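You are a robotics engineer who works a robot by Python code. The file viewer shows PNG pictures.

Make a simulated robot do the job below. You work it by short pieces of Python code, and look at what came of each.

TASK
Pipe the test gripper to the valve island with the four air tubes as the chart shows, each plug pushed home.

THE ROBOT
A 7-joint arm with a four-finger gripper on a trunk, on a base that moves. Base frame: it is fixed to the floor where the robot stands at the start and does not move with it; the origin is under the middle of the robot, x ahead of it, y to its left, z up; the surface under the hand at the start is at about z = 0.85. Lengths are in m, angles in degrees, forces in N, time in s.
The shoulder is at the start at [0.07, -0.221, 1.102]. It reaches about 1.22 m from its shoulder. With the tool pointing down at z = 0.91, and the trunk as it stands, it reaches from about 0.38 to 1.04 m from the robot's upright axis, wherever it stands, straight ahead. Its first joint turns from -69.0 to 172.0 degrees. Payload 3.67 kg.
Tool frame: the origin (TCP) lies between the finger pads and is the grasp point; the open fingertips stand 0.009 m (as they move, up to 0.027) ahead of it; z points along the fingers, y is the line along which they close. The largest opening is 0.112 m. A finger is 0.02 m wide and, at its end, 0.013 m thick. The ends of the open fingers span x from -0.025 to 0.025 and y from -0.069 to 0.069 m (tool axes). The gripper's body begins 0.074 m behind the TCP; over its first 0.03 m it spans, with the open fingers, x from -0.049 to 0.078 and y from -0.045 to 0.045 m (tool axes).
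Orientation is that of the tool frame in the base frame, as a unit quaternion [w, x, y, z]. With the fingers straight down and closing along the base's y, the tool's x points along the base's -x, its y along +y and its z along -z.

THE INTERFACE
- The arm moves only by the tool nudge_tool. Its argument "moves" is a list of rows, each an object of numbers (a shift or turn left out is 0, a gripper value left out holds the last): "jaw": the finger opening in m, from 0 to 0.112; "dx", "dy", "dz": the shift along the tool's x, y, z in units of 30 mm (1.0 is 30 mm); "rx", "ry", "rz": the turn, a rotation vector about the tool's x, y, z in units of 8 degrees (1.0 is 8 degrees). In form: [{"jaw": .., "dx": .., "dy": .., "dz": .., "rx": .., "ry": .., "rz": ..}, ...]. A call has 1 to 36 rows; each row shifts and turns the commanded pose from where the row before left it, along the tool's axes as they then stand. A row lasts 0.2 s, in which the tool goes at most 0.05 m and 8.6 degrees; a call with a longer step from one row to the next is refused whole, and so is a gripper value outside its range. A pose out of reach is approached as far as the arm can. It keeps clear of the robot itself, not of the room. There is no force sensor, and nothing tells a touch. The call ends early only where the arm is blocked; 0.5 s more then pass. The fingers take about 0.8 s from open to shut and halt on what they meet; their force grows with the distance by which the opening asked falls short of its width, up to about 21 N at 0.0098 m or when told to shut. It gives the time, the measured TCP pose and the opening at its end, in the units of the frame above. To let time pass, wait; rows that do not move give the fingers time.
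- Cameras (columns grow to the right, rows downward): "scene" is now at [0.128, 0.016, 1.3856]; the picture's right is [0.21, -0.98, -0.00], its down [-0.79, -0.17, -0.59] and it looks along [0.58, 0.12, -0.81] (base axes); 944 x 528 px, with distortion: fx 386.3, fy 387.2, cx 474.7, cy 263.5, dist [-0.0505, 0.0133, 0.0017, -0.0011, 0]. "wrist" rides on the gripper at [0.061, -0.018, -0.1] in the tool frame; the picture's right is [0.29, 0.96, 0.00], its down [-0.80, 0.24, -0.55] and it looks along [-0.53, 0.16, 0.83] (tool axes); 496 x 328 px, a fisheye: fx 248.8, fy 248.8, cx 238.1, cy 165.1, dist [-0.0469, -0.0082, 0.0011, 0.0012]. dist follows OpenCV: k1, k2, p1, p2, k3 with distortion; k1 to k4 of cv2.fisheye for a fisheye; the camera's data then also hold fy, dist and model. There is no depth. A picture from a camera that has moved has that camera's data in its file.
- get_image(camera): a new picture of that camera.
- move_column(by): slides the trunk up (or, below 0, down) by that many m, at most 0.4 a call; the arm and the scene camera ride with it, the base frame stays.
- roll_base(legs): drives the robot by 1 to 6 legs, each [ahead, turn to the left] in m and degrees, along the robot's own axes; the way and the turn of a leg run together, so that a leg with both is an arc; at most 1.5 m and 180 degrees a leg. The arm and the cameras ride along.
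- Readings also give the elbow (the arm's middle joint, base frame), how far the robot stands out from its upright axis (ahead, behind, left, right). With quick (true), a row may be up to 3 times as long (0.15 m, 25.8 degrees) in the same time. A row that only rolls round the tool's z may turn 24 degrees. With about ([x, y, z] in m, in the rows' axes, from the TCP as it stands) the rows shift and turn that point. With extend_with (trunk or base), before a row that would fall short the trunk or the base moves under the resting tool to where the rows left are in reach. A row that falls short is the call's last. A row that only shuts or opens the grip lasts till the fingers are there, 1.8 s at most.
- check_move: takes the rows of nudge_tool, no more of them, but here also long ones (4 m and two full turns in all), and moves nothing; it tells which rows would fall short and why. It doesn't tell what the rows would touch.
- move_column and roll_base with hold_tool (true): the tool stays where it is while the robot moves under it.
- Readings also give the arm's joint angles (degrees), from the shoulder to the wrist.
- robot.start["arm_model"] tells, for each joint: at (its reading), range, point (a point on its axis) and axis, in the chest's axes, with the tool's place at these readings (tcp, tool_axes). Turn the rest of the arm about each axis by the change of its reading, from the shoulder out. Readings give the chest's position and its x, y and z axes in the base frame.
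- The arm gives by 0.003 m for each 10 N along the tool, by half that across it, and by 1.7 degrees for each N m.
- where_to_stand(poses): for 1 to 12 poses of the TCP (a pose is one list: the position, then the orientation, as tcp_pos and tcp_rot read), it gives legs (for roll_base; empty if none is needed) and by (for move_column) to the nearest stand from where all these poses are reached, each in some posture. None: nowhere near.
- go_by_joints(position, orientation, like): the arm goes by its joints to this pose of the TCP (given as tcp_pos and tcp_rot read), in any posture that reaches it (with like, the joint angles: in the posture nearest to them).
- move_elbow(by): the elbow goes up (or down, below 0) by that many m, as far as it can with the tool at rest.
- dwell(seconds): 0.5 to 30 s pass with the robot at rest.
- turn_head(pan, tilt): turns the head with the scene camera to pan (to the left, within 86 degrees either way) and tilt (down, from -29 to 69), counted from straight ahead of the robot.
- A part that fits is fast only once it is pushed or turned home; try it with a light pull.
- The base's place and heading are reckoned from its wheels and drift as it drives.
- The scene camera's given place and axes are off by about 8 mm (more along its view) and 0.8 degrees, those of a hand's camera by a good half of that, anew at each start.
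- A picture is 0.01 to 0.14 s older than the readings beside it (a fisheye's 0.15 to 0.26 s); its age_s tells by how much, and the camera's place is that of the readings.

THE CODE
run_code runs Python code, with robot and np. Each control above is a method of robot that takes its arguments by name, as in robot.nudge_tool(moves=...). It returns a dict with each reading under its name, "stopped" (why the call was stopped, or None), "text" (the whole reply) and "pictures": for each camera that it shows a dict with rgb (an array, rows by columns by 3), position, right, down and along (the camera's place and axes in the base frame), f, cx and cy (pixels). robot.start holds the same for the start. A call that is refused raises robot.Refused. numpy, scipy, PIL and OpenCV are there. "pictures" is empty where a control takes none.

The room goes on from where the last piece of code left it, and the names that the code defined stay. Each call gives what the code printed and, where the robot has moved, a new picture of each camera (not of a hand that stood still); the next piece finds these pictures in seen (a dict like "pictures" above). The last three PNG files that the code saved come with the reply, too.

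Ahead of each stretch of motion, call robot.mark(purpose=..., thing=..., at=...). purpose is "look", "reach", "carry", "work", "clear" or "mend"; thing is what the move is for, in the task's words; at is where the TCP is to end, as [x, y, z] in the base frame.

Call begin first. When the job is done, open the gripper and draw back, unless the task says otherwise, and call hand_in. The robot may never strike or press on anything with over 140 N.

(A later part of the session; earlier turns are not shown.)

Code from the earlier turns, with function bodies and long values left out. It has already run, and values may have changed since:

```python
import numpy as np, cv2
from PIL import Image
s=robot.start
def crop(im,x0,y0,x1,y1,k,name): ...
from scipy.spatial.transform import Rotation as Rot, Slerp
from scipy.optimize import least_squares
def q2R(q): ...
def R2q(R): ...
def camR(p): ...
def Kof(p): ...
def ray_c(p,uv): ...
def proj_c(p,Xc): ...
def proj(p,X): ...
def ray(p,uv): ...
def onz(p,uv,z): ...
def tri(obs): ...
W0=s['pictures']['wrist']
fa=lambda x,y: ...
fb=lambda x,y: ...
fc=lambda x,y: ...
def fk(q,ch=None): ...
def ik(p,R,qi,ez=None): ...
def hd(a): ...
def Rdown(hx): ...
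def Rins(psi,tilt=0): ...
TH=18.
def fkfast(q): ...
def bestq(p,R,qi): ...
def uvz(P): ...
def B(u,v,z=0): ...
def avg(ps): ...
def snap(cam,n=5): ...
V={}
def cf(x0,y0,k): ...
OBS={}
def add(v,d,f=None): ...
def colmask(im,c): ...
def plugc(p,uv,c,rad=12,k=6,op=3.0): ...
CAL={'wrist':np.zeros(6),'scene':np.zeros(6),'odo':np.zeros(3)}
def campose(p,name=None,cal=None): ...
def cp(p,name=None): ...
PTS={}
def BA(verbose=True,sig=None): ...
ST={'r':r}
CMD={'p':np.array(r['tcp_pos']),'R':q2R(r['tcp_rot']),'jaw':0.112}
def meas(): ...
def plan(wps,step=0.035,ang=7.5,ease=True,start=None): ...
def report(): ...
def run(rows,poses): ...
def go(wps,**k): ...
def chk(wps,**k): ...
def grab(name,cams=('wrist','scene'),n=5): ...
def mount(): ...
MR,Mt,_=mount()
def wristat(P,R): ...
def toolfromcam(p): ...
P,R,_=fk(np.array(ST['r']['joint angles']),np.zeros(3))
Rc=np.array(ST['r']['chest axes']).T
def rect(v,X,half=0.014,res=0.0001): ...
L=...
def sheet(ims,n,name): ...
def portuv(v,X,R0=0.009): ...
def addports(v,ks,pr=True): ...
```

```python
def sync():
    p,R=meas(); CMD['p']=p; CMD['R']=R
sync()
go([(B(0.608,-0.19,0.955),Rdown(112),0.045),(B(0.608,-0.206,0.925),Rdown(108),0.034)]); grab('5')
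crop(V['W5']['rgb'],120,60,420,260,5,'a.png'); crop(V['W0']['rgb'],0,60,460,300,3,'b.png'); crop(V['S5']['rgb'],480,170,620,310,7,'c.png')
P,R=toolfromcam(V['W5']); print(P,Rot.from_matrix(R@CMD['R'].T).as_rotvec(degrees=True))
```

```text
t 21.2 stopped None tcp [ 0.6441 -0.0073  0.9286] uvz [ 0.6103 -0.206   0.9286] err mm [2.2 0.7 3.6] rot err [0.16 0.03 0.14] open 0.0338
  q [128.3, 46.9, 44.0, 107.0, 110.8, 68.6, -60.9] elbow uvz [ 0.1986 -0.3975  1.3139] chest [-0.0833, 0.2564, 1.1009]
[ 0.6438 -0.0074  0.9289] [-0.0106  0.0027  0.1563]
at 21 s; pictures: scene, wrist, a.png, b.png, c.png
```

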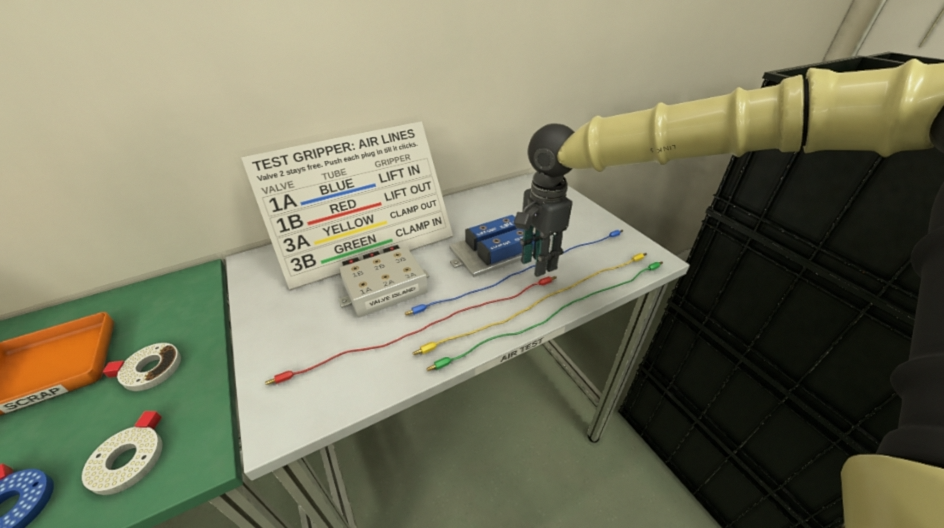

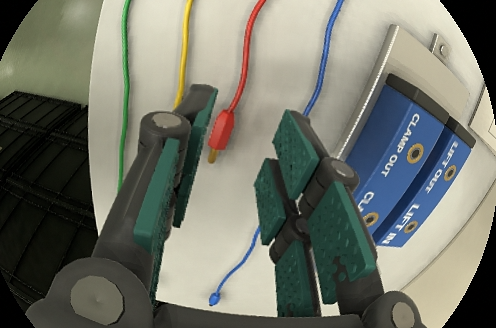

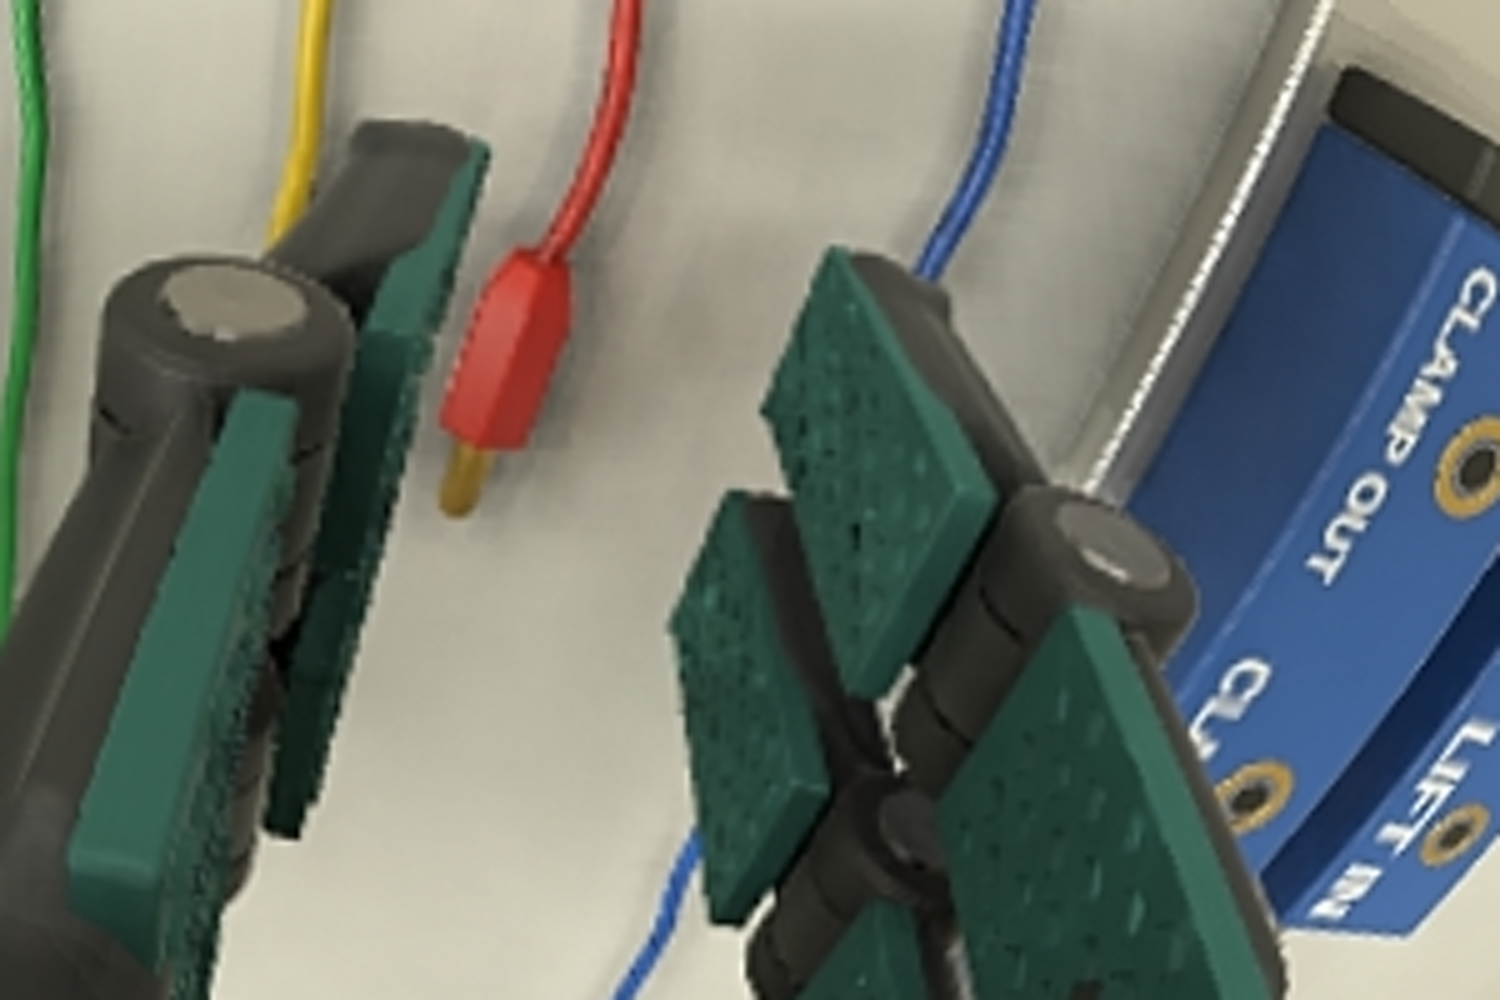

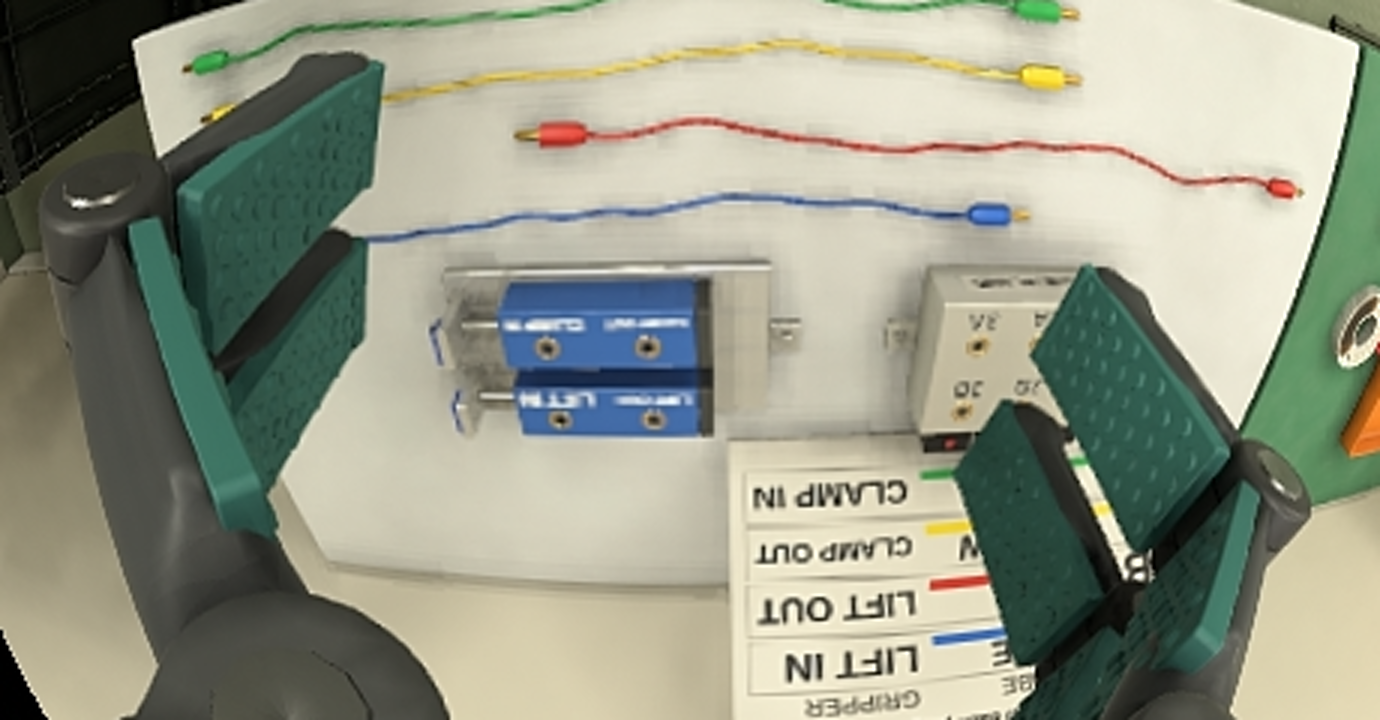

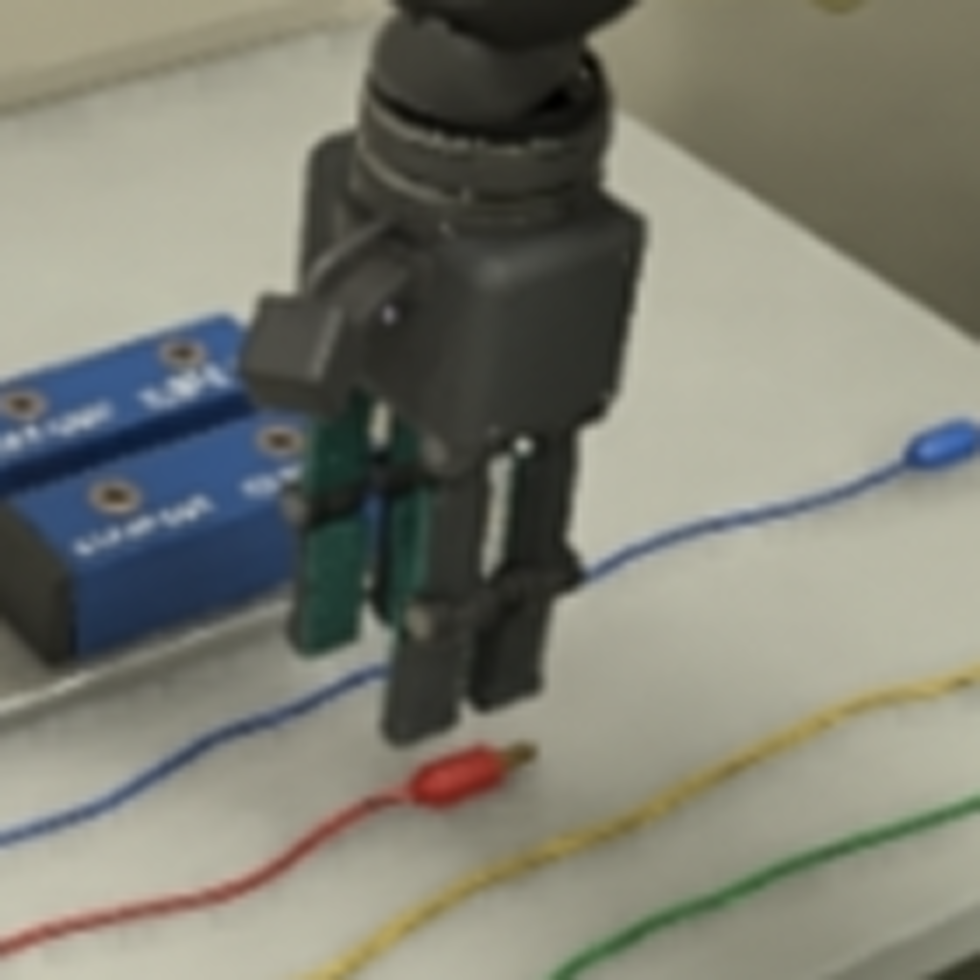

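```python
MR,Mt,sd_=mount(); print(Mt,sd_)
Mt=np.array([0.0606,-0.0178,-0.1001])
f5=cf(120,60,5); f0=cf(0,60,3)
FING={'W5':(0.034,[(1,.025,f5(838,247)),(1,.005,f5(762,408)),(1,-.005,f5(730,492)),(1,-.025,f5(669,625)),(-1,.025,f5(490,147))]),
'W0':(0.112,[(1,.025,f0(1088,266)),(1,.005,f0(1031,352)),(1,-.005,f0(1006,402)),(1,-.025,f0(955,470)),(-1,.025,f0(384,64)),(-1,.005,f0(376,182)),(-1,-.005,f0(366,240)),(-1,-.025,f0(364,338))])}
def camtool(c=None):
    c=CAL['wrist'] if c is None else c
    return Mt+MR@c[:3],MR@cv2.Rodrigues(c[3:6])[0]
def projtool(X,c=None):
    t,R=camtool(c); return proj_c(W0,(np.atleast_2d(X)-t)@R)
def raytool(uv):
    t,R=camtool(); return t,(R@ray_c(W0,uv).T).T
for v,(op,L) in FING.items():
    for sy,x,uv in L:
        t,d=raytool(uv); d=d[0]; print(v,sy,x,'on y-plane',t+d*(sy*op/2-t[1])/d[1],'on x-plane',t+d*(x-t[0])/d[0])
def ff(x):
    r=[(x[:3])/[.003,.003,.006],(x[3:6]-CAL['wrist'][3:])/.003]
    for i,(v,(op,L)) in enumerate(FING.items()):
        r.append(((projtool([[xx+np.sign(xx)*(x[9] if abs(xx)>.01 else x[10]),sy*(op/2+x[8]),x[6+i]] for sy,xx,uv in L],x[:6])-np.array([uv for _,_,uv in L]))/0.5).ravel())
    r.append([(x[7]-0.009)/.001,x[8]/.0005,x[9]/.0005,x[10]/.0005]); return np.concatenate(r)
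o=least_squares(ff,np.r_[CAL['wrist'],.027,.009,0,0,0],x_scale=.001); print(o.x,np.sqrt(np.diag(np.linalg.inv(o.jac.T@o.jac))),o.fun.round(1))
```

```text
[ 0.0603 -0.0178 -0.1004] [0.0002 0.0008 0.0005]
W5 1 0.025 on y-plane [0.0265 0.017  0.01  ] on x-plane [0.025  0.0186 0.0149]
W5 1 0.005 on y-plane [0.0077 0.017  0.0122] on x-plane [0.005  0.0188 0.0179]
W5 1 -0.005 on y-plane [-0.0017  0.017   0.011 ] on x-plane [-0.005   0.0189  0.0169]
W5 1 -0.025 on y-plane [-0.0201  0.017   0.0118] on x-plane [-0.025   0.0191  0.0184]
W5 -1 0.025 on y-plane [ 0.0719 -0.017  -0.1417] on x-plane [ 0.025  -0.0153  0.0133]
W0 1 0.025 on y-plane [ 0.0248  0.056  -0.0017] on x-plane [ 0.025   0.0555 -0.0024]
W0 1 0.005 on y-plane [ 0.0061  0.056  -0.0003] on x-plane [0.005  0.0576 0.0017]
W0 1 -0.005 on y-plane [-0.0038  0.056  -0.002 ] on x-plane [-0.005   0.0574 -0.0003]
W0 1 -0.025 on y-plane [-0.0223  0.056  -0.0007] on x-plane [-0.025   0.0584  0.0024]
W0 -1 0.025 on y-plane [ 0.0209 -0.056   0.0077] on x-plane [ 0.025  -0.0516 -0.0037]
W0 -1 0.005 on y-plane [-0.0005 -0.056   0.0104] on x-plane [ 0.005  -0.0523  0.0005]
W0 -1 -0.005 on y-plane [-0.0102 -0.056   0.0076] on x-plane [-0.005  -0.053  -0.0001]
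W0 -1 -0.025 on y-plane [-0.0319 -0.056   0.0084] on x-plane [-0.025  -0.053   0.0006]
[-0.0016 -0.0056  0.0105 -0.0054  0.0068 -0.0023  0.0259  0.0084  0.0004 -0.0004  0.0004] [0.0004 0.0006 0.0009 0.0028 0.0027 0.0014 0.001  0.001  0.0002 0.0001 0.0001] [-0.5 -1.9  1.7 -0.2 -0.3  1.1 -1.8  0.3  1.5  0.5  0.2 -0.1  1.5 -0.2  1.5 -0.2 -1.5 -1.1  1.   1.7 -1.6 -1.4 -0.1  1.7  0.7 -0.8 -2.9 -0.1  0.9  1.1  0.1
 -1.4 -0.6  0.8 -0.7  0.7]
at 21 s; pictures: none, as the robot has not moved
```

```python
FP=np.array([0.026,0.008,0,0,0])
SGC={}
def BA(verbose=True,show=None):
    global FP
    names=sorted({k for v,k in OBS if sum(1 for vv,kk in OBS if kk==k)>=2}); views=sorted({v for v,k in OBS})
    X0=np.array([PTS[k] if k in PTS else tri([(cp(V[v],v),OBS[(v,kk)]) for v,kk in OBS if kk==k])[0] for k in names])
    per={v:[k for k in names if (v,k) in OBS] for v in views}; ix={k:i for i,k in enumerate(names)}
    sg=lambda v,k:SGC.get((v,k),1.5 if k[0]=='t' or v=='S1' else 0.7 if k[0] in 'rgby' else 0.5 if k[0]=='L' and k[1] in '123' else 0.25)
    nv=len(views); n0=20
    OB={v:np.array([OBS[(v,k)] for k in per[v]]) for v in views}; SG={v:np.array([sg(v,k) for k in per[v]])[:,None] for v in views}; IX={v:[ix[k] for k in per[v]] for v in views}
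    def unpack(x): return {'wrist':x[:6],'scene':x[6:12],'odo':x[12:15]},x[15:20],x[n0:n0+6*nv].reshape(-1,6),x[n0+6*nv:].reshape(-1,3)
    def f(x,det=False):
        cal,fp,dv,X=unpack(x); r=[cal['wrist']/([.003,.003,.006]+[.006]*3),cal['scene']/([.006,.006,.01]+[.01]*3),cal['odo']/[.01,.01,.02],(dv/([.0005]*3+[.0012]*3)).ravel()]; D={}
        for j,v in enumerate(views):
            if not per[v]: continue
            pos,R=campose(V[v],v,cal); pos=pos+dv[j,:3]; R=cv2.Rodrigues(dv[j,3:])[0]@R
            e=proj_c(V[v],(X[IX[v]]-pos)@R)-OB[v]; D[v]=e; r.append((e/SG[v]).ravel())
        for grp,sd in ((['1A','2A','3A','1B','2B','3B'],.0002),(['LO','LI','CO','CI'],.0002),([k for k in names if k[0] in 'rgby'],.0007),([k for k in names if k[0]=='t'],.001)):
            z=X[[ix[k] for k in grp],2]; r.append((z-z.mean())/sd)
        r.append([(X[ix['tFL'],2]-X[ix['rL'],2]+0.0075)/.002])
        for i,(v,(op,L)) in enumerate(FING.items()):
            r.append(((projtool([[xx+np.sign(xx)*(fp[3] if abs(xx)>.01 else fp[4]),sy*(op/2+fp[2]),fp[i]] for sy,xx,uv in L],cal['wrist'])-np.array([uv for _,_,uv in L]))/0.7).ravel())
        r.append([(fp[1]-0.008)/.002,fp[2]/.0005,fp[3]/.0005,fp[4]/.0005])
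        return D if det else np.concatenate(r)
    x0=np.r_[CAL['wrist'],CAL['scene'],CAL['odo'],FP,np.zeros(6*nv),X0.ravel()]
    o=least_squares(f,x0,loss='soft_l1',f_scale=2,x_scale=0.001,ftol=1e-6); cal,FP,dv,X=unpack(o.x); CAL.update(cal); PTS.update({k:X[ix[k]].copy() for k in names})
    sd=np.sqrt(np.diag(np.linalg.inv(o.jac.T@o.jac))); globals()['DV']=dict(zip(views,dv))
    if verbose:
        print('wrist',cal['wrist'],sd[:6],'in tool',camtool()[0]);print('scene',cal['scene'],sd[6:12]);print('odo',cal['odo'],'finger',FP)
        for k in names:
            if show is None or k in show: print(k,PTS[k],uvz(PTS[k])[0],sd[n0+6*nv:].reshape(-1,3)[ix[k]])
        for v,e in f(o.x,True).items(): print(v,'rms',np.sqrt((e**2).mean()).round(2),[(k,ee.round(1)) for k,ee in zip(per[v],e) if np.abs(ee).max()>0.9],DV[v])
addports('W5',['CO','CI','LI','LO'])
OBS[('W5','bR')]=plugc(V['W5'],(214,298),'b',rad=12,op=4)
BA()
```

```text
W5 CO [415.06 153.28] [ 0.4 -1.3  0. ] 7.6 
W5 CI [369.43 219.51] [ 0.6 -1.9  0. ] 7.0 
W5 LI [410.53 226.64] [ 1.3 -1.9  0. ] 7.5 
W5 LO [450.01 172.7 ] [ 1.2 -1.   0. ] 7.7 
wrist [-0.0017 -0.0048  0.0097 -0.0044  0.0073 -0.0026] [0.0003 0.001  0.0016 0.0018 0.0022 0.0015] in tool [ 0.0588 -0.019  -0.0894]
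scene [-0.0002 -0.009   0.0048  0.0098  0.0078  0.0049] [0.002  0.0025 0.0017 0.0028 0.0026 0.0015]
odo [ 0.0001 -0.0069  0.0002] finger [ 0.0245  0.0071  0.0003 -0.0004  0.0003]
1A [0.6577 0.3465 0.9012] [0.7326 0.1263 0.9012] [0.0009 0.0007 0.0021]
1B [0.7108 0.3637 0.9012] [0.7884 0.1263 0.9012] [0.001  0.0007 0.0021]
2A [0.6719 0.3028 0.9012] [0.7326 0.0803 0.9012] [0.0008 0.0006 0.002 ]
2B [0.7251 0.3202 0.9012] [0.7886 0.0805 0.9012] [0.001  0.0007 0.0021]
3A [0.6861 0.2591 0.9012] [0.7326 0.0344 0.9012] [0.0008 0.0006 0.002 ]
3B [0.7393 0.2765 0.9012] [0.7886 0.0345 0.9012] [0.0009 0.0007 0.0021]
CI [ 0.7669 -0.004   0.9018] [ 0.7282 -0.2408  0.9018] [0.001  0.0008 0.0021]
CO [0.7472 0.0567 0.9018] [ 0.7281 -0.177   0.9018] [0.0009 0.0006 0.0021]
L1 [0.7477 0.376  0.8921] [0.8273 0.1265 0.8921] [0.0032 0.0014 0.0034]
L2 [0.761  0.3316 0.8932] [0.8262 0.0803 0.8932] [0.0032 0.0012 0.0033]
L3 [0.7746 0.288  0.894 ] [0.8256 0.0345 0.894 ] [0.002  0.001  0.0026]
LI [0.8239 0.0146 0.9018] [ 0.7881 -0.2407  0.9018] [0.0012 0.0008 0.0021]
LO [0.8044 0.0754 0.9018] [ 0.7883 -0.1769  0.9018] [0.0011 0.0007 0.0021]
bL [0.6142 0.2442 0.8576] [0.6596 0.0424 0.8576] [0.0009 0.0007 0.0022]
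bR [ 0.7783 -0.2584  0.8577] [ 0.6603 -0.4863  0.8577] [0.0017 0.0019 0.0022]
gL [0.4779 0.2152 0.8575] [0.521  0.057  0.8575] [0.0008 0.0007 0.0022]
gR [ 0.6438 -0.2867  0.8575] [ 0.5237 -0.4716  0.8575] [0.0016 0.0016 0.0023]
rL [0.4995 0.4822 0.8574] [0.624  0.3043 0.8574] [0.0011 0.0011 0.0022]
rR [ 0.6436 -0.0268  0.8576] [ 0.6038 -0.2244  0.8576] [0.0014 0.0011 0.0023]
tBR [ 1.1716 -0.207   0.8494] [ 1.0503 -0.5589  0.8494] [0.0086 0.0041 0.0032]
tFL [0.3489 0.5105 0.8494] [0.4895 0.3777 0.8494] [0.0021 0.0023 0.0029]
tFR [ 0.6386 -0.3788  0.8494] [ 0.4903 -0.5576  0.8494] [0.004  0.0036 0.0032]
yL [0.5155 0.2366 0.8575] [0.5634 0.0657 0.8575] [0.0008 0.0007 0.0022]
yR [ 0.68   -0.2673  0.8576] [ 0.5641 -0.4644  0.8576] [0.0021 0.0018 0.0023]
S0 rms 0.37 [('tFL', array([-1.1,  2. ]))] [-0.0001  0.      0.0001  0.0004 -0.      0.0001]
S1 rms 1.04 [('1B', array([-1.2, -1.5])), ('2A', array([1.4, 1.6])), ('2B', array([0.8, 1. ])), ('tFL', array([ 1.1, -1.1]))] [ 0.0001 -0.0001  0.0001 -0.0003 -0.0007 -0.0008]
S2 rms 0.29 [('tFR', array([-0.2,  1.3]))] [ 0.0003  0.     -0.0001  0.0003 -0.0003  0.0005]
W0 rms 0.19 [] [-0.0001  0.0001  0.0001 -0.0002 -0.0002  0.0005]
W2 rms 0.11 [] [-0.      0.0007  0.      0.0015 -0.0001  0.0008]
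W3 rms 0.08 [] [-0.0001 -0.      0.     -0.0001  0.0003  0.0001]
W4 rms 0.06 [] [-0.0002 -0.0007  0.0001 -0.0004  0.0002 -0.001 ]
W5 rms 0.08 [] [ 0.0001  0.     -0.0003  0.      0.0004  0.0002]
at 21 s; pictures: none, as the robot has not moved
```

```python
SH=np.array([0.0083,0.024,0.006,0.004,0.003,0.014])  # hex radius, hex length, taper length, end radius, tip radius, tip length
def plugframe(ax,roll,ref=(0,0,1.)):
    ax=np.array(ax,float)/np.linalg.norm(ax); e1=np.cross(ref,ax); e1/=np.linalg.norm(e1); e2=np.cross(ax,e1)
    return ax,e1*np.cos(roll)+e2*np.sin(roll),-e1*np.sin(roll)+e2*np.cos(roll)
def plugverts(O,ax,roll,sh=None,ref=(0,0,1.)):
    sh=SH if sh is None else sh; ax,e1,e2=plugframe(ax,roll,ref)
    ring=lambda r,t,n:np.array([O+ax*t+r*(e1*np.cos(a)+e2*np.sin(a)) for a in np.arange(n)*2*np.pi/n])
    return np.vstack([ring(sh[0],0,6),ring(sh[0],-sh[1],6),ring(sh[3],-sh[1]-sh[2],6)]),np.vstack([ring(sh[4],0,12),ring(sh[4],sh[5]-0.001,12),ring(sh[4]-0.001,sh[5],12)])
def hull(uv): return uv[cv2.convexHull(uv.astype(np.float32),returnPoints=False).ravel()]
def sdist(H,pts):
    e=np.roll(H,-1,0)-H; L=np.linalg.norm(e,axis=1); ok=L>1e-6; n=np.c_[e[ok,1],-e[ok,0]]/L[ok,None]; Hk=H[ok]
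    n*=np.sign(((Hk-H.mean(0))*n).sum(1))[:,None]
    return (pts@n.T-(Hk*n).sum(1)).max(1)
def contour(p,uv,c,rad=30,k=6,op=0):
    x0=max(int(uv[0])-rad,0);y0=max(int(uv[1])-rad,0)
    im=cv2.resize(p['f32'][y0:y0+2*rad+1,x0:x0+2*rad+1],None,fx=k,fy=k,interpolation=cv2.INTER_CUBIC)
    R_,G_,B_=im[...,0],im[...,1],im[...,2]
    m={'r':R_-G_,'g':G_-np.maximum(R_,B_+5),'b':B_-R_,'y':G_-B_}[c]
    cx,cy=int((uv[0]-x0+.5)*k),int((uv[1]-y0+.5)*k); hi=np.median(m[cy-2*k:cy+2*k,cx-2*k:cx+2*k]); bg=np.median(m); b=(m>bg+(hi-bg)*0.45).astype(np.uint8)
    if op: n=int(op*k)|1; b=cv2.morphologyEx(b,cv2.MORPH_OPEN,cv2.getStructuringElement(cv2.MORPH_ELLIPSE,(n,n)))
    N,lab=cv2.connectedComponents(b); b=(lab==lab[cy,cx]).astype(np.uint8)
    cs=max(cv2.findContours(b,cv2.RETR_EXTERNAL,cv2.CHAIN_APPROX_NONE)[0],key=len)[::4,0].astype(float)
    return np.c_[x0+(cs[:,0]+.5)/k-.5,y0+(cs[:,1]+.5)/k-.5]
def overlay(p,hulls,pts=(),uv=None,rad=35,k=10):
    uv=np.vstack(hulls).mean(0) if uv is None else uv; x0=int(uv[0])-rad;y0=int(uv[1])-rad
    im=cv2.resize(cv2.copyMakeBorder(p['rgb'],200,200,200,200,cv2.BORDER_CONSTANT)[y0+200:y0+200+2*rad,x0+200:x0+200+2*rad],None,fx=k,fy=k,interpolation=cv2.INTER_CUBIC)
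    g=lambda q:((np.atleast_2d(q)-[x0,y0]+.5)*k-.5).round().astype(np.int32)
    for H in hulls: cv2.polylines(im,[g(H)],True,(0,255,255),1,cv2.LINE_AA)
    for q in pts: cv2.circle(im,tuple(g(q)[0].tolist()),2,(255,0,255),-1)
    return im
ZT=0.8497
def plugtable(x,sh=None):
    sh=SH if sh is None else sh; return plugverts(np.array([x[0],x[1],ZT+sh[0]*.866]),hd(np.degrees(x[2])),0,sh)
items=[('W5','rR',-72,0),('W3','bL',108,0),('W3','gL',108,0),('W3','rL',108,0),('W4','bL',108,0)]
CT=[]
for v,k,h,_ in items:
    p=cp(V[v]); uv=proj(p,PTS[k])[0]; c=contour(p,uv,k[0],rad=30); x=np.r_[(PTS[k]+hd(h)*0.014)[:2],np.radians(h)]
    H=hull(proj(p,plugtable(x)[0])); c=c[np.abs(sdist(H,c))<3.5]; CT.append((p,c,x))
def ff(x):
    sh=SH.copy(); sh[:4]=x[:4]; return np.concatenate([sdist(hull(proj(p,plugtable(x[4+3*i:7+3*i],sh)[0])),c) for i,(p,c,_) in enumerate(CT)])
o=least_squares(ff,np.r_[SH[:4],np.concatenate([x for _,_,x in CT])],loss='cauchy',f_scale=0.4,x_scale=np.r_[[.001]*4,[.001,.001,.05]*len(CT)],diff_step=1e-4)
print(o.x[:4],o.x[4:].reshape(-1,3)*[1,1,57.3]); SH[:4]=o.x[:4]
sheet([overlay(p,[hull(proj(p,q)) for q in plugtable(o.x[4+3*i:7+3*i])],c[::2],rad=32,k=8) for i,(p,c,_) in enumerate(CT)],3,'a.png')
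xr=o.x[4:7]
```

```text
[0.0069 0.0224 0.0127 0.    ] [[  0.6472  -0.0412 -74.7816]
 [  0.6105   0.2559 111.3014]
 [  0.4739   0.2274 108.0244]
 [  0.4969   0.4966 103.1997]
 [  0.6108   0.259  106.8564]]
at 21 s; pictures: a.png
```

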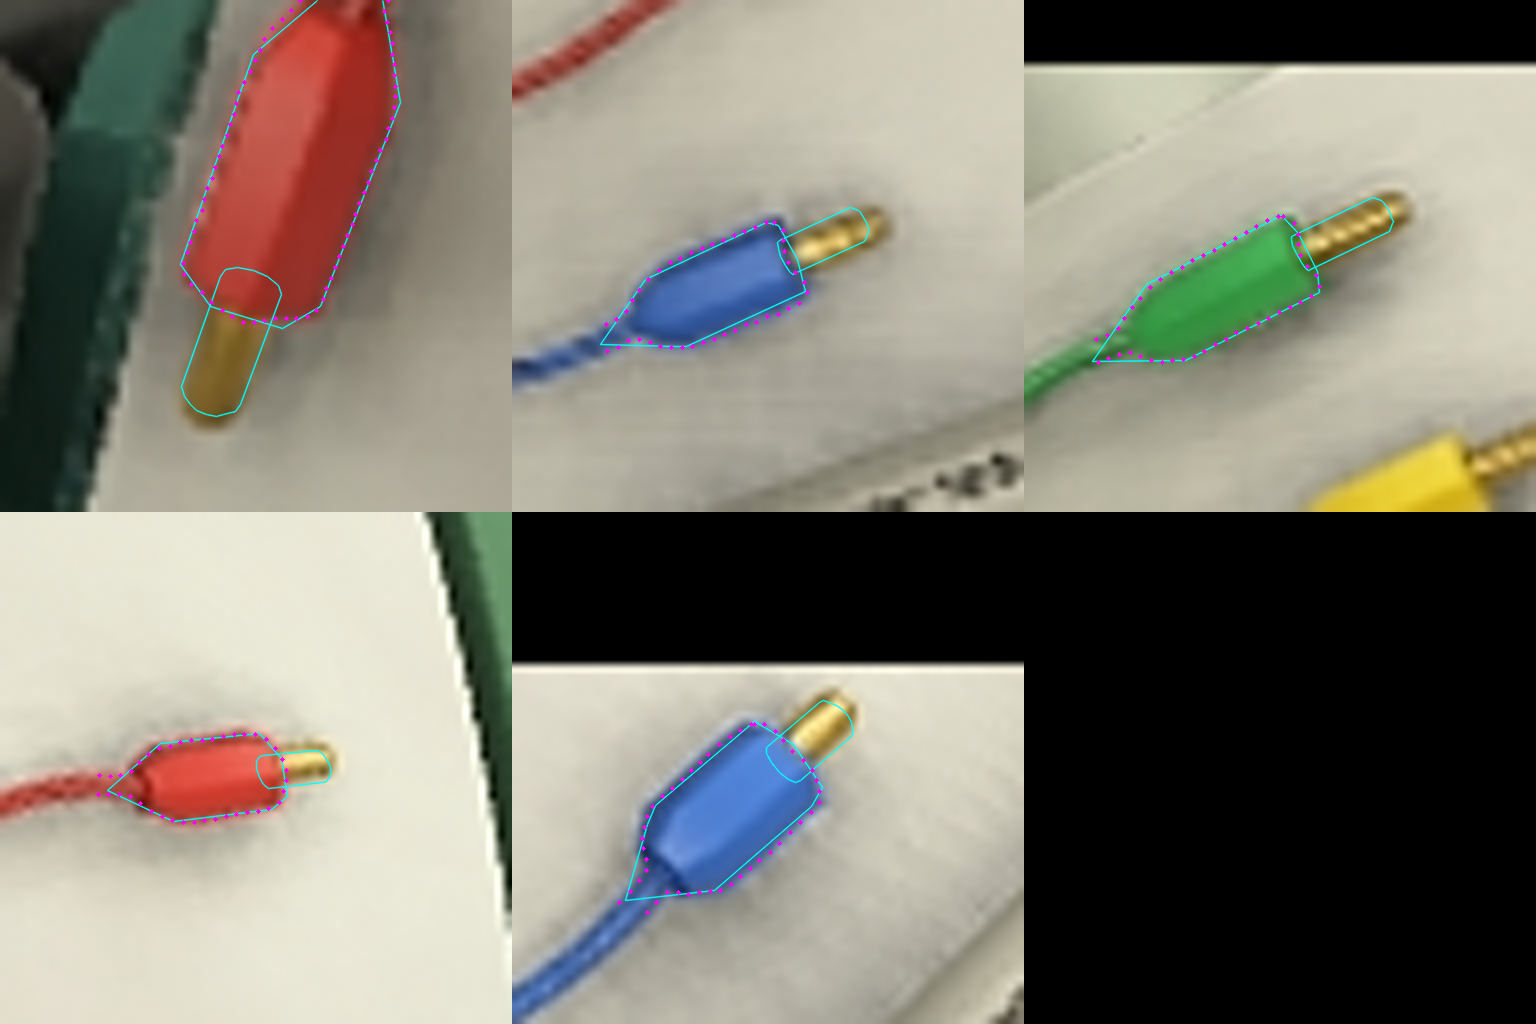

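```python
f4=cf(140,110,6); f2=cf(120,40,6); fs=cf(320,190,6)
zp=PTS['LO'][2]
print('clamp front top edge',uvz(onz(cp(V['W4']),[f4(427,815),f4(895,463)],zp)),uvz(onz(cp(V['W5']),[f5(1460,215),f5(1190,690)],zp)))
print('clamp back edge',uvz(onz(cp(V['W4']),[f4(580,893),f4(915,685)],zp)),'lift',uvz(onz(cp(V['W4']),[f4(643,928),f4(775,983)],zp)))
print('valve top corners',uvz(onz(cp(V['W2']),[f2(218,712),f2(698,712),f2(272,978),f2(700,985)],zp)))
print('plate',uvz(onz(cp(V['W4']),[f4(297,760),f4(1030,130)],ZT+0.008)))
print('jaw top',tri([(cp(V['W4']),f4(390,960)),(cp(V['S2']),fs(1352,195))]))
t,d=raytool([f5(235,300),f5(1112,545)])
o=least_squares(lambda x:(projtool([[x[0],-x[1],x[2]],[x[0],x[1],x[2]]])-np.array([f5(235,300),f5(1112,545)])).ravel(),[.028,.028,-.02],x_scale=.001); print('knuckle',o.x,o.fun)
o=least_squares(lambda x:(projtool([[x[0],-x[1],x[2]],[x[0],x[1],x[2]]])-np.array([(96,298),(402,328)])).ravel(),[.028,.028,-.07],x_scale=.001); print('base knuckle',o.x,o.fun)
# hand outline in the scene picture
p=cp(V['S5']); P,R=toolfromcam(V['W5']); im=cv2.resize(V['S5']['rgb'][110:300,480:620],None,fx=6,fy=6,interpolation=cv2.INTER_CUBIC)
def dr(Xs,col,cl=True):
    q=((proj(p,P+np.array(Xs)@R.T)-[480,110]+.5)*6).astype(np.int32); cv2.polylines(im,[q],cl,col,1,cv2.LINE_AA)
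for z in(-.074,-.104): dr([[-.049,-.045,z],[-.049,.045,z],[.049,.045,z],[.049,-.045,z]],(255,255,0))
dr([[-.025,-.03,.0255],[.025,-.03,.0255],[.025,.017,.0255],[-.025,.017,.0255]],(0,255,255))
c=P+R@[0,0,-.2215]; dvec=(c-p['position'])/np.linalg.norm(c-p['position']); e1=np.cross(dvec,[0,0,1]);e1/=np.linalg.norm(e1);e2=np.cross(dvec,e1)
dr([(c+0.05*(e1*np.cos(a)+e2*np.sin(a))-P)@R for a in np.linspace(0,6.28,40)],(255,0,255))
Image.fromarray(im).save('a.png')
```

```text
clamp front top edge [[ 0.7025 -0.267   0.9018]
 [ 0.7029 -0.1468  0.9018]] [[ 0.7011 -0.1482  0.9018]
 [ 0.7022 -0.2238  0.9018]]
clamp back edge [[ 0.7431 -0.2672  0.9018]
 [ 0.746  -0.1785  0.9018]] lift [[ 0.7627 -0.2686  0.9018]
 [ 0.8035 -0.2669  0.9018]]
valve top corners [[0.6984 0.0067 0.9018]
 [0.6978 0.1533 0.9018]
 [0.8077 0.0057 0.9018]
 [0.8064 0.1547 0.9018]]
plate [[ 0.6994 -0.3193  0.8577]
 [ 0.6987 -0.1     0.8577]]
jaw top (array([ 0.7879, -0.0723,  0.907 ]), [array([0. , 0.8]), array([-0.1,  0.5])])
knuckle [ 0.0249  0.0308 -0.0217] [-0.0848  0.3492  0.124  -0.4032]
base knuckle [ 0.023   0.0296 -0.0787] [-2.1448  5.5479 -2.582  -9.0116]
at 21 s; pictures: a.png
```

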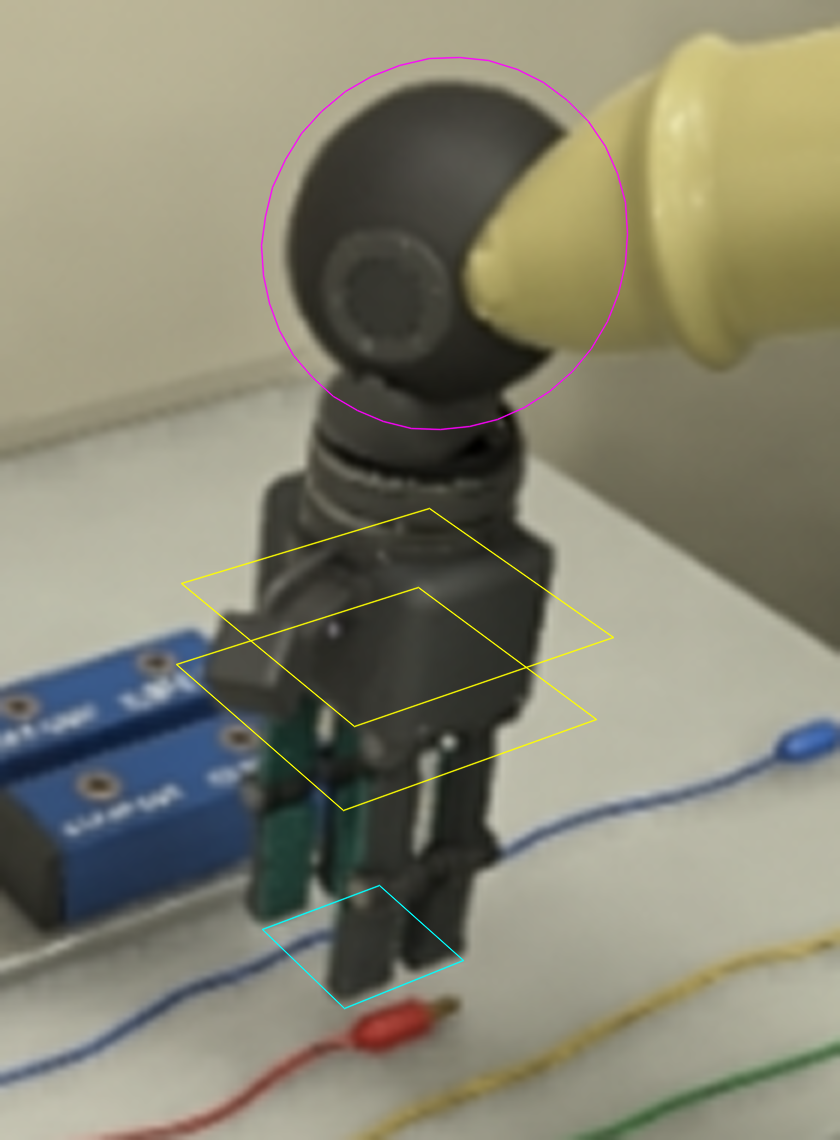

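```python
SH=np.array([0.0071,0.0228,0.007,0.0042,0.003,0.016])
def syncc(name):
    P,R=toolfromcam(V['W'+name]); p,R2=meas(); CMD['p']=(P+p)/2; CMD['R']=Rot.from_matrix([R,R,R2]).mean().as_matrix()
syncc('5')
hx=np.degrees(xr[2])+180; G=np.r_[xr[:2],0]+0.030*hd(hx)
go([(G+[0,0,0.905],Rdown(hx)),(G+[0,0,0.884],Rdown(hx))],step=0.02); grab('6')
def fittable(v,c,x0,rad=45,show='a.png'):
    p=cp(V[v]); x=np.array(x0,float)
    mid=np.r_[x[:2],ZT+.006]-0.012*hd(np.degrees(x[2])); cc=contour(p,proj(p,mid)[0],c,rad=rad)
    for th in (8,3):
        H=hull(proj(p,plugtable(x)[0])); c1=cc[np.abs(sdist(H,cc))<th]
        o=least_squares(lambda x:sdist(hull(proj(p,plugtable(x)[0])),c1),x,loss='cauchy',f_scale=0.5,x_scale=[.001,.001,.05],diff_step=1e-4); x=o.x
    if show: Image.fromarray(overlay(p,[hull(proj(p,q)) for q in plugtable(x)],c1[::2],rad=rad,k=max(4,400//rad))).save(show)
    return x
x=fittable('W6','r',xr,rad=55); P,R=toolfromcam(V['W6']); print(x*[1,1,57.3],P,'shoulder in tool',R.T@(np.r_[x[:2],ZT+.006]-P))
crop(V['S6']['rgb'],500,220,600,310,9,'b.png')
```

```text
t 22.3 stopped None tcp [ 0.6411 -0.014   0.8837] uvz [ 0.6054 -0.2114  0.8837] err mm [ 1.7 -1.8 -0.3] rot err [-0.35 -0.46  0.3 ] open 0.0338
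  q [125.9, 46.8, 42.0, 108.0, 107.6, 65.0, -56.7] elbow uvz [ 0.2099 -0.3998  1.3001] chest [-0.0835, 0.2563, 1.1009]
[  0.6469  -0.0404 -71.1283] [ 0.6403 -0.0137  0.8828] shoulder in tool [-0.0272 -0.0009  0.0274]
at 22 s; pictures: scene, wrist, a.png, b.png
```

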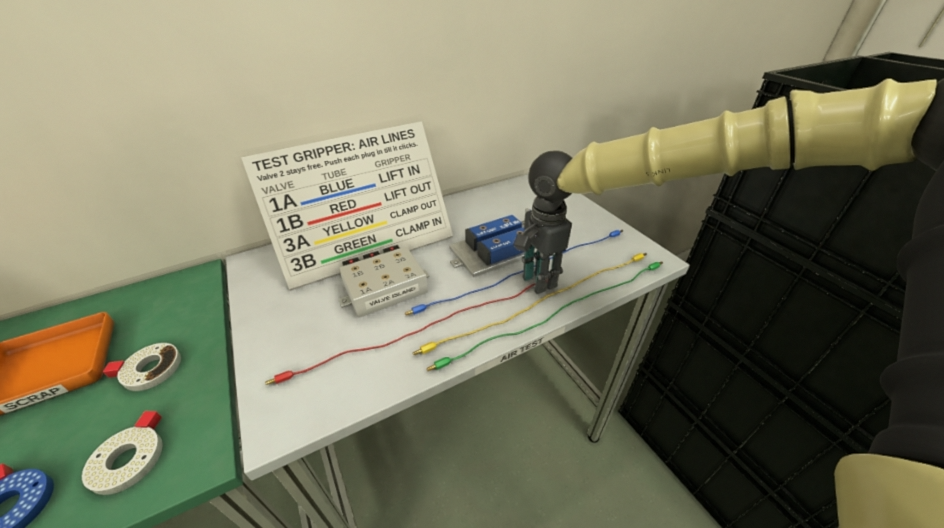

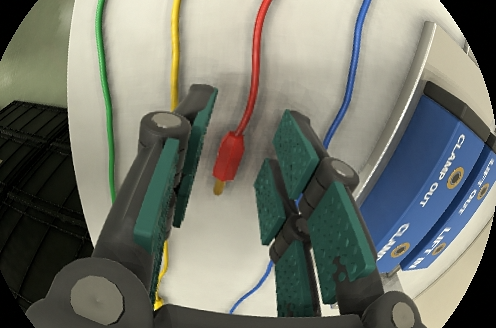

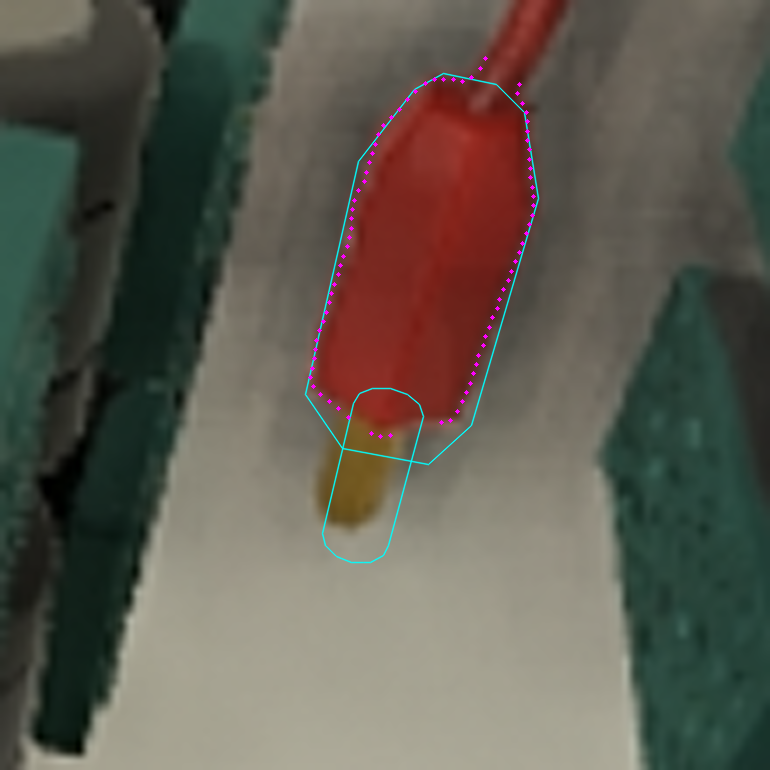

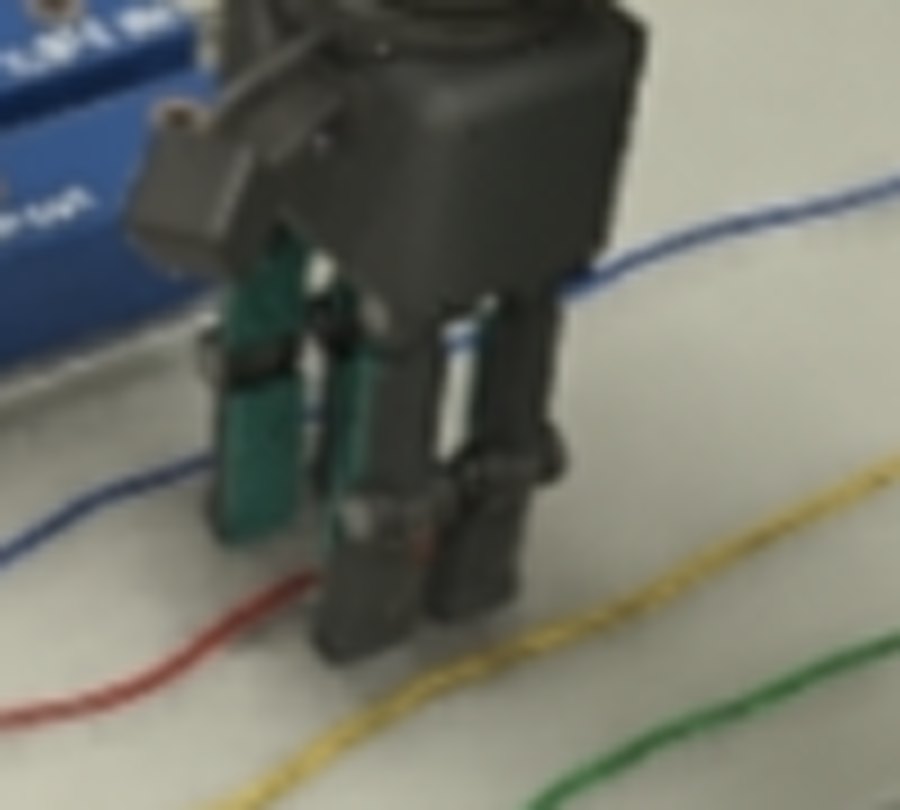

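```python
def tipcontour(p,uv,rad=14,k=6):
    x0=int(uv[0])-rad;y0=int(uv[1])-rad
    im=cv2.resize(p['f32'][y0:y0+2*rad+1,x0:x0+2*rad+1],None,fx=k,fy=k,interpolation=cv2.INTER_CUBIC); m=im[...,2]
    cx,cy=int((uv[0]-x0+.5)*k),int((uv[1]-y0+.5)*k); lo=np.median(m[cy-k:cy+k,cx-k:cx+k]); bg=np.percentile(m,60); b=(m<(lo+bg)/2).astype(np.uint8)
    N,lab=cv2.connectedComponents(b); b=(lab==lab[cy,cx]).astype(np.uint8)
    cs=max(cv2.findContours(b,cv2.RETR_EXTERNAL,cv2.CHAIN_APPROX_NONE)[0],key=len)[::3,0].astype(float)
    return np.c_[x0+(cs[:,0]+.5)/k-.5,y0+(cs[:,1]+.5)/k-.5]
addports('W6',['CO','CI']); BA(show=['LO','LI','CO','CI','rR'])
def cpd(v):
    p=cp(V[v],v); d=DV.get(v)
    if d is not None: R=cv2.Rodrigues(d[3:])[0]@camR(p); p.update(position=p['position']+d[:3],right=R[:,0],down=R[:,1],along=R[:,2])
    return p
D=[]
for v,uvb,uvt,ytop in [('W5',(222,130),(212.5,157),110),('W6',(229,157),(218,189),132)]:
    p=cpd(v); c=contour(p,uvb,'r',rad=35); c=c[c[:,1]>ytop]; t=tipcontour(p,uvt); t=t[np.linalg.norm(t-uvt,axis=1)<7]; t=t[t[:,1]>uvt[1]-4]; D.append((p,c,t))
def mdl(x):
    sh=np.r_[x[5:9],x[9:11]]; return plugverts(x[:3],hd(np.degrees(x[3])),x[4],sh)
def ff(x):
    b,t=mdl(x); return np.concatenate([np.r_[sdist(hull(proj(p,b)),c),sdist(hull(proj(p,t)),tt)] for p,c,tt in D])
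best=None
for roll in (0.01,0.3,0.52,0.8):
    o=least_squares(ff,np.r_[xr[:2],0.856,xr[2],roll,SH],loss='cauchy',f_scale=0.5,x_scale=np.r_[[.001]*3,.05,.2,[.001]*6],diff_step=1e-4); print(o.cost,o.x)
    if best is None or o.cost<best.cost: best=o
sheet([overlay(p,[hull(proj(p,q)) for q in mdl(best.x)],np.vstack([c,t])[::2],rad=38,k=10) for p,c,t in D],2,'a.png')
```

```text
W6 CO [464.06 183.31] [3.2 1.3 0. ] 4.8 
W6 CI [404.37 259.84] [ 6.5 -3.2  0. ] 7.3 
wrist [-0.0015 -0.0046  0.0094 -0.0034  0.006  -0.0025] [0.0003 0.0011 0.0017 0.0018 0.0022 0.0015] in tool [ 0.0589 -0.0188 -0.0897]
scene [-0.0011 -0.0091  0.0051  0.0097  0.0095  0.005 ] [0.002  0.0025 0.0017 0.0028 0.0027 0.0015]
odo [ 0.0001 -0.0059 -0.0004] finger [ 0.0246  0.007   0.0004 -0.0004  0.0003]
CI [ 0.7648 -0.0038  0.9036] [ 0.7262 -0.2399  0.9036] [0.001  0.0007 0.0021]
CO [0.7452 0.0569 0.9035] [ 0.7263 -0.1762  0.9035] [0.0009 0.0006 0.0021]
LI [0.8214 0.0149 0.9035] [ 0.7858 -0.2396  0.9035] [0.0012 0.0007 0.0021]
LO [0.8021 0.0752 0.9036] [ 0.7861 -0.1763  0.9036] [0.0011 0.0007 0.0021]
rR [ 0.6427 -0.0265  0.8586] [ 0.603  -0.2238  0.8586] [0.0014 0.001  0.0023]
S0 rms 0.4 [('tFL', array([-1.3,  2.1]))] [-0.      0.      0.0001  0.0003 -0.0001  0.0001]
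S1 rms 1.05 [('1B', array([-1.2, -1.3])), ('2A', array([1.4, 1.7])), ('2B', array([0.7, 1.1])), ('tFL', array([ 1.2, -0.9]))] [ 0.0001 -0.0002  0.0001 -0.0004 -0.0006 -0.001 ]
S2 rms 0.3 [('tFR', array([-0.3,  1.3]))] [ 0.0003  0.0001 -0.0001  0.0003 -0.0005  0.0006]
W0 rms 0.21 [] [-0.0001  0.0001 -0.      0.      0.0002  0.0005]
W2 rms 0.12 [] [ 0.      0.0007  0.      0.0017 -0.0002  0.0008]
W3 rms 0.09 [] [-0.0001 -0.0001  0.0001 -0.0003  0.0001 -0.0001]
W4 rms 0.1 [] [-0.0006 -0.0008  0.0005 -0.0007  0.0001 -0.001 ]
W5 rms 0.18 [] [-0.0005  0.0001  0.0002 -0.0002  0.      0.0001]
W6 rms 0.71 [('CI', array([ 0.3, -1.3]))] [ 0.0013  0.     -0.0015  0.0005  0.0006  0.0003]
43.352077996039036 [ 0.6471 -0.0413  0.855  -1.2988  0.4416  0.0068  0.0246  0.0067  0.0039  0.0029  0.0158]
43.35186511750542 [ 0.6471 -0.0412  0.855  -1.2987  0.4415  0.0068  0.0246  0.0067  0.0039  0.0029  0.0158]
43.35272799120162 [ 0.6471 -0.0413  0.8549 -1.2988  0.4418  0.0068  0.0246  0.0067  0.0039  0.0029  0.0158]
42.45108379481115 [ 0.6471 -0.0412  0.855  -1.2965  0.6131  0.0073  0.0234  0.0075  0.0041  0.0028  0.0159]
at 22 s; pictures: a.png
```

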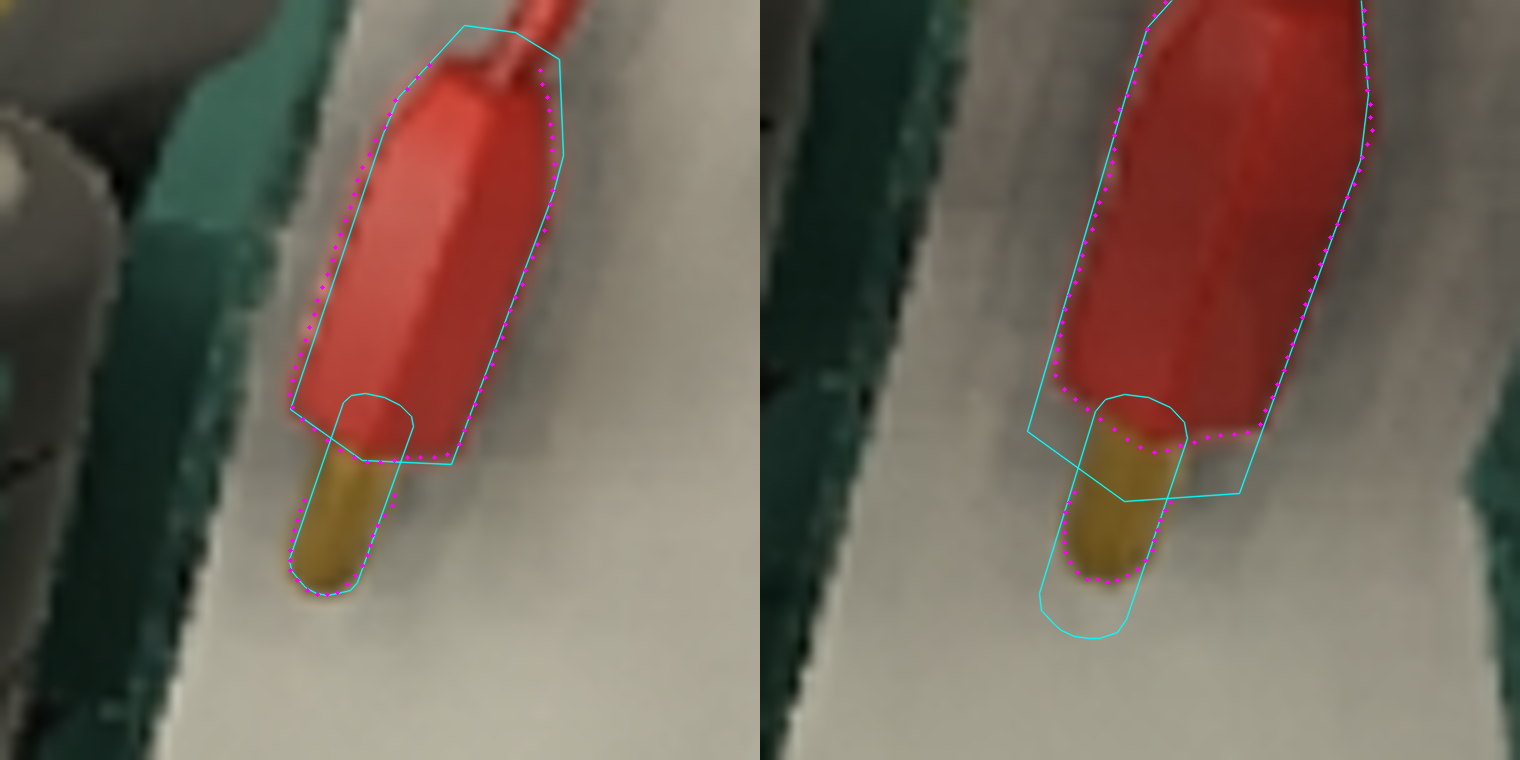

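```python
p2=snap('wrist'); print(p2['position'],V['W6']['position'],p2['along'],V['W6']['along'],p2['right'],V['W6']['right']); print(np.abs(p2['f32']-V['W6']['f32']).mean())
print(seen['wrist']['position'])
p=cp(V['W6']); im=cv2.resize(p2['rgb'][130:300,340:496],None,fx=6,fy=6,interpolation=cv2.INTER_CUBIC)
for k in('CO','CI'):
    q=(proj(p,PTS[k])[0]-[340,130]+.5)*6; cv2.circle(im,tuple(q.astype(int).tolist()),3,(255,0,255),-1)
    q=(OBS[('W6',k)]-[340,130]+.5)*6; cv2.circle(im,tuple(q.astype(int).tolist()),3,(0,255,255),-1)
Image.fromarray(im).save('a.png')
for v in ('W3','W4','W5','W6'): print(v,V[v]['tcp'][0],toolfromcam(V[v])[0],Rot.from_matrix(toolfromcam(V[v])[1]@V[v]['tcp'][1].T).as_rotvec(degrees=True),Rot.from_matrix(toolfromcam(V[v])[1]@V[v]['cmd']['R'].T).as_rotvec(degrees=True))
P,R,_=fk(np.array(ST['r']['joint angles']),np.zeros(3)); Rc=np.array(ST['r']['chest axes']).T; print('fk',Rc@P+ST['r']['chest position'],Rot.from_matrix(Rc@R@V['W6']['tcp'][1].T).as_rotvec(degrees=True))
```

```text
[0.6066 0.041  0.9822] [0.6066 0.041  0.9822] [ 0.3009 -0.4762 -0.8262] [ 0.3009 -0.4762 -0.8262] [0.8468 0.5321 0.0018] [0.8468 0.5321 0.0018]
5.525808
[0.6066 0.041  0.9822]
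W3 [0.54   0.2821 1.0598] [0.5402 0.2812 1.0601] [0.0883 0.0676 0.0063] [-0.1366  0.1113 -0.0069]
W4 [0.6152 0.0772 0.993 ] [0.6162 0.0778 0.9941] [-0.008  -0.0217  0.1214] [ 0.1289  0.2937 -0.1636]
W5 [ 0.6441 -0.0073  0.9286] [ 0.6436 -0.0078  0.9288] [-0.1082 -0.0099 -0.0289] [0.0518 0.0155 0.1101]
W6 [ 0.6411 -0.014   0.8837] [ 0.6403 -0.0137  0.8828] [-0.189   0.1569 -0.1609] [-0.5372 -0.2974  0.1431]
fk [ 0.6392 -0.014   0.8831] [-0.1408  0.0773 -0.2082]
at 22 s; pictures: a.png
```

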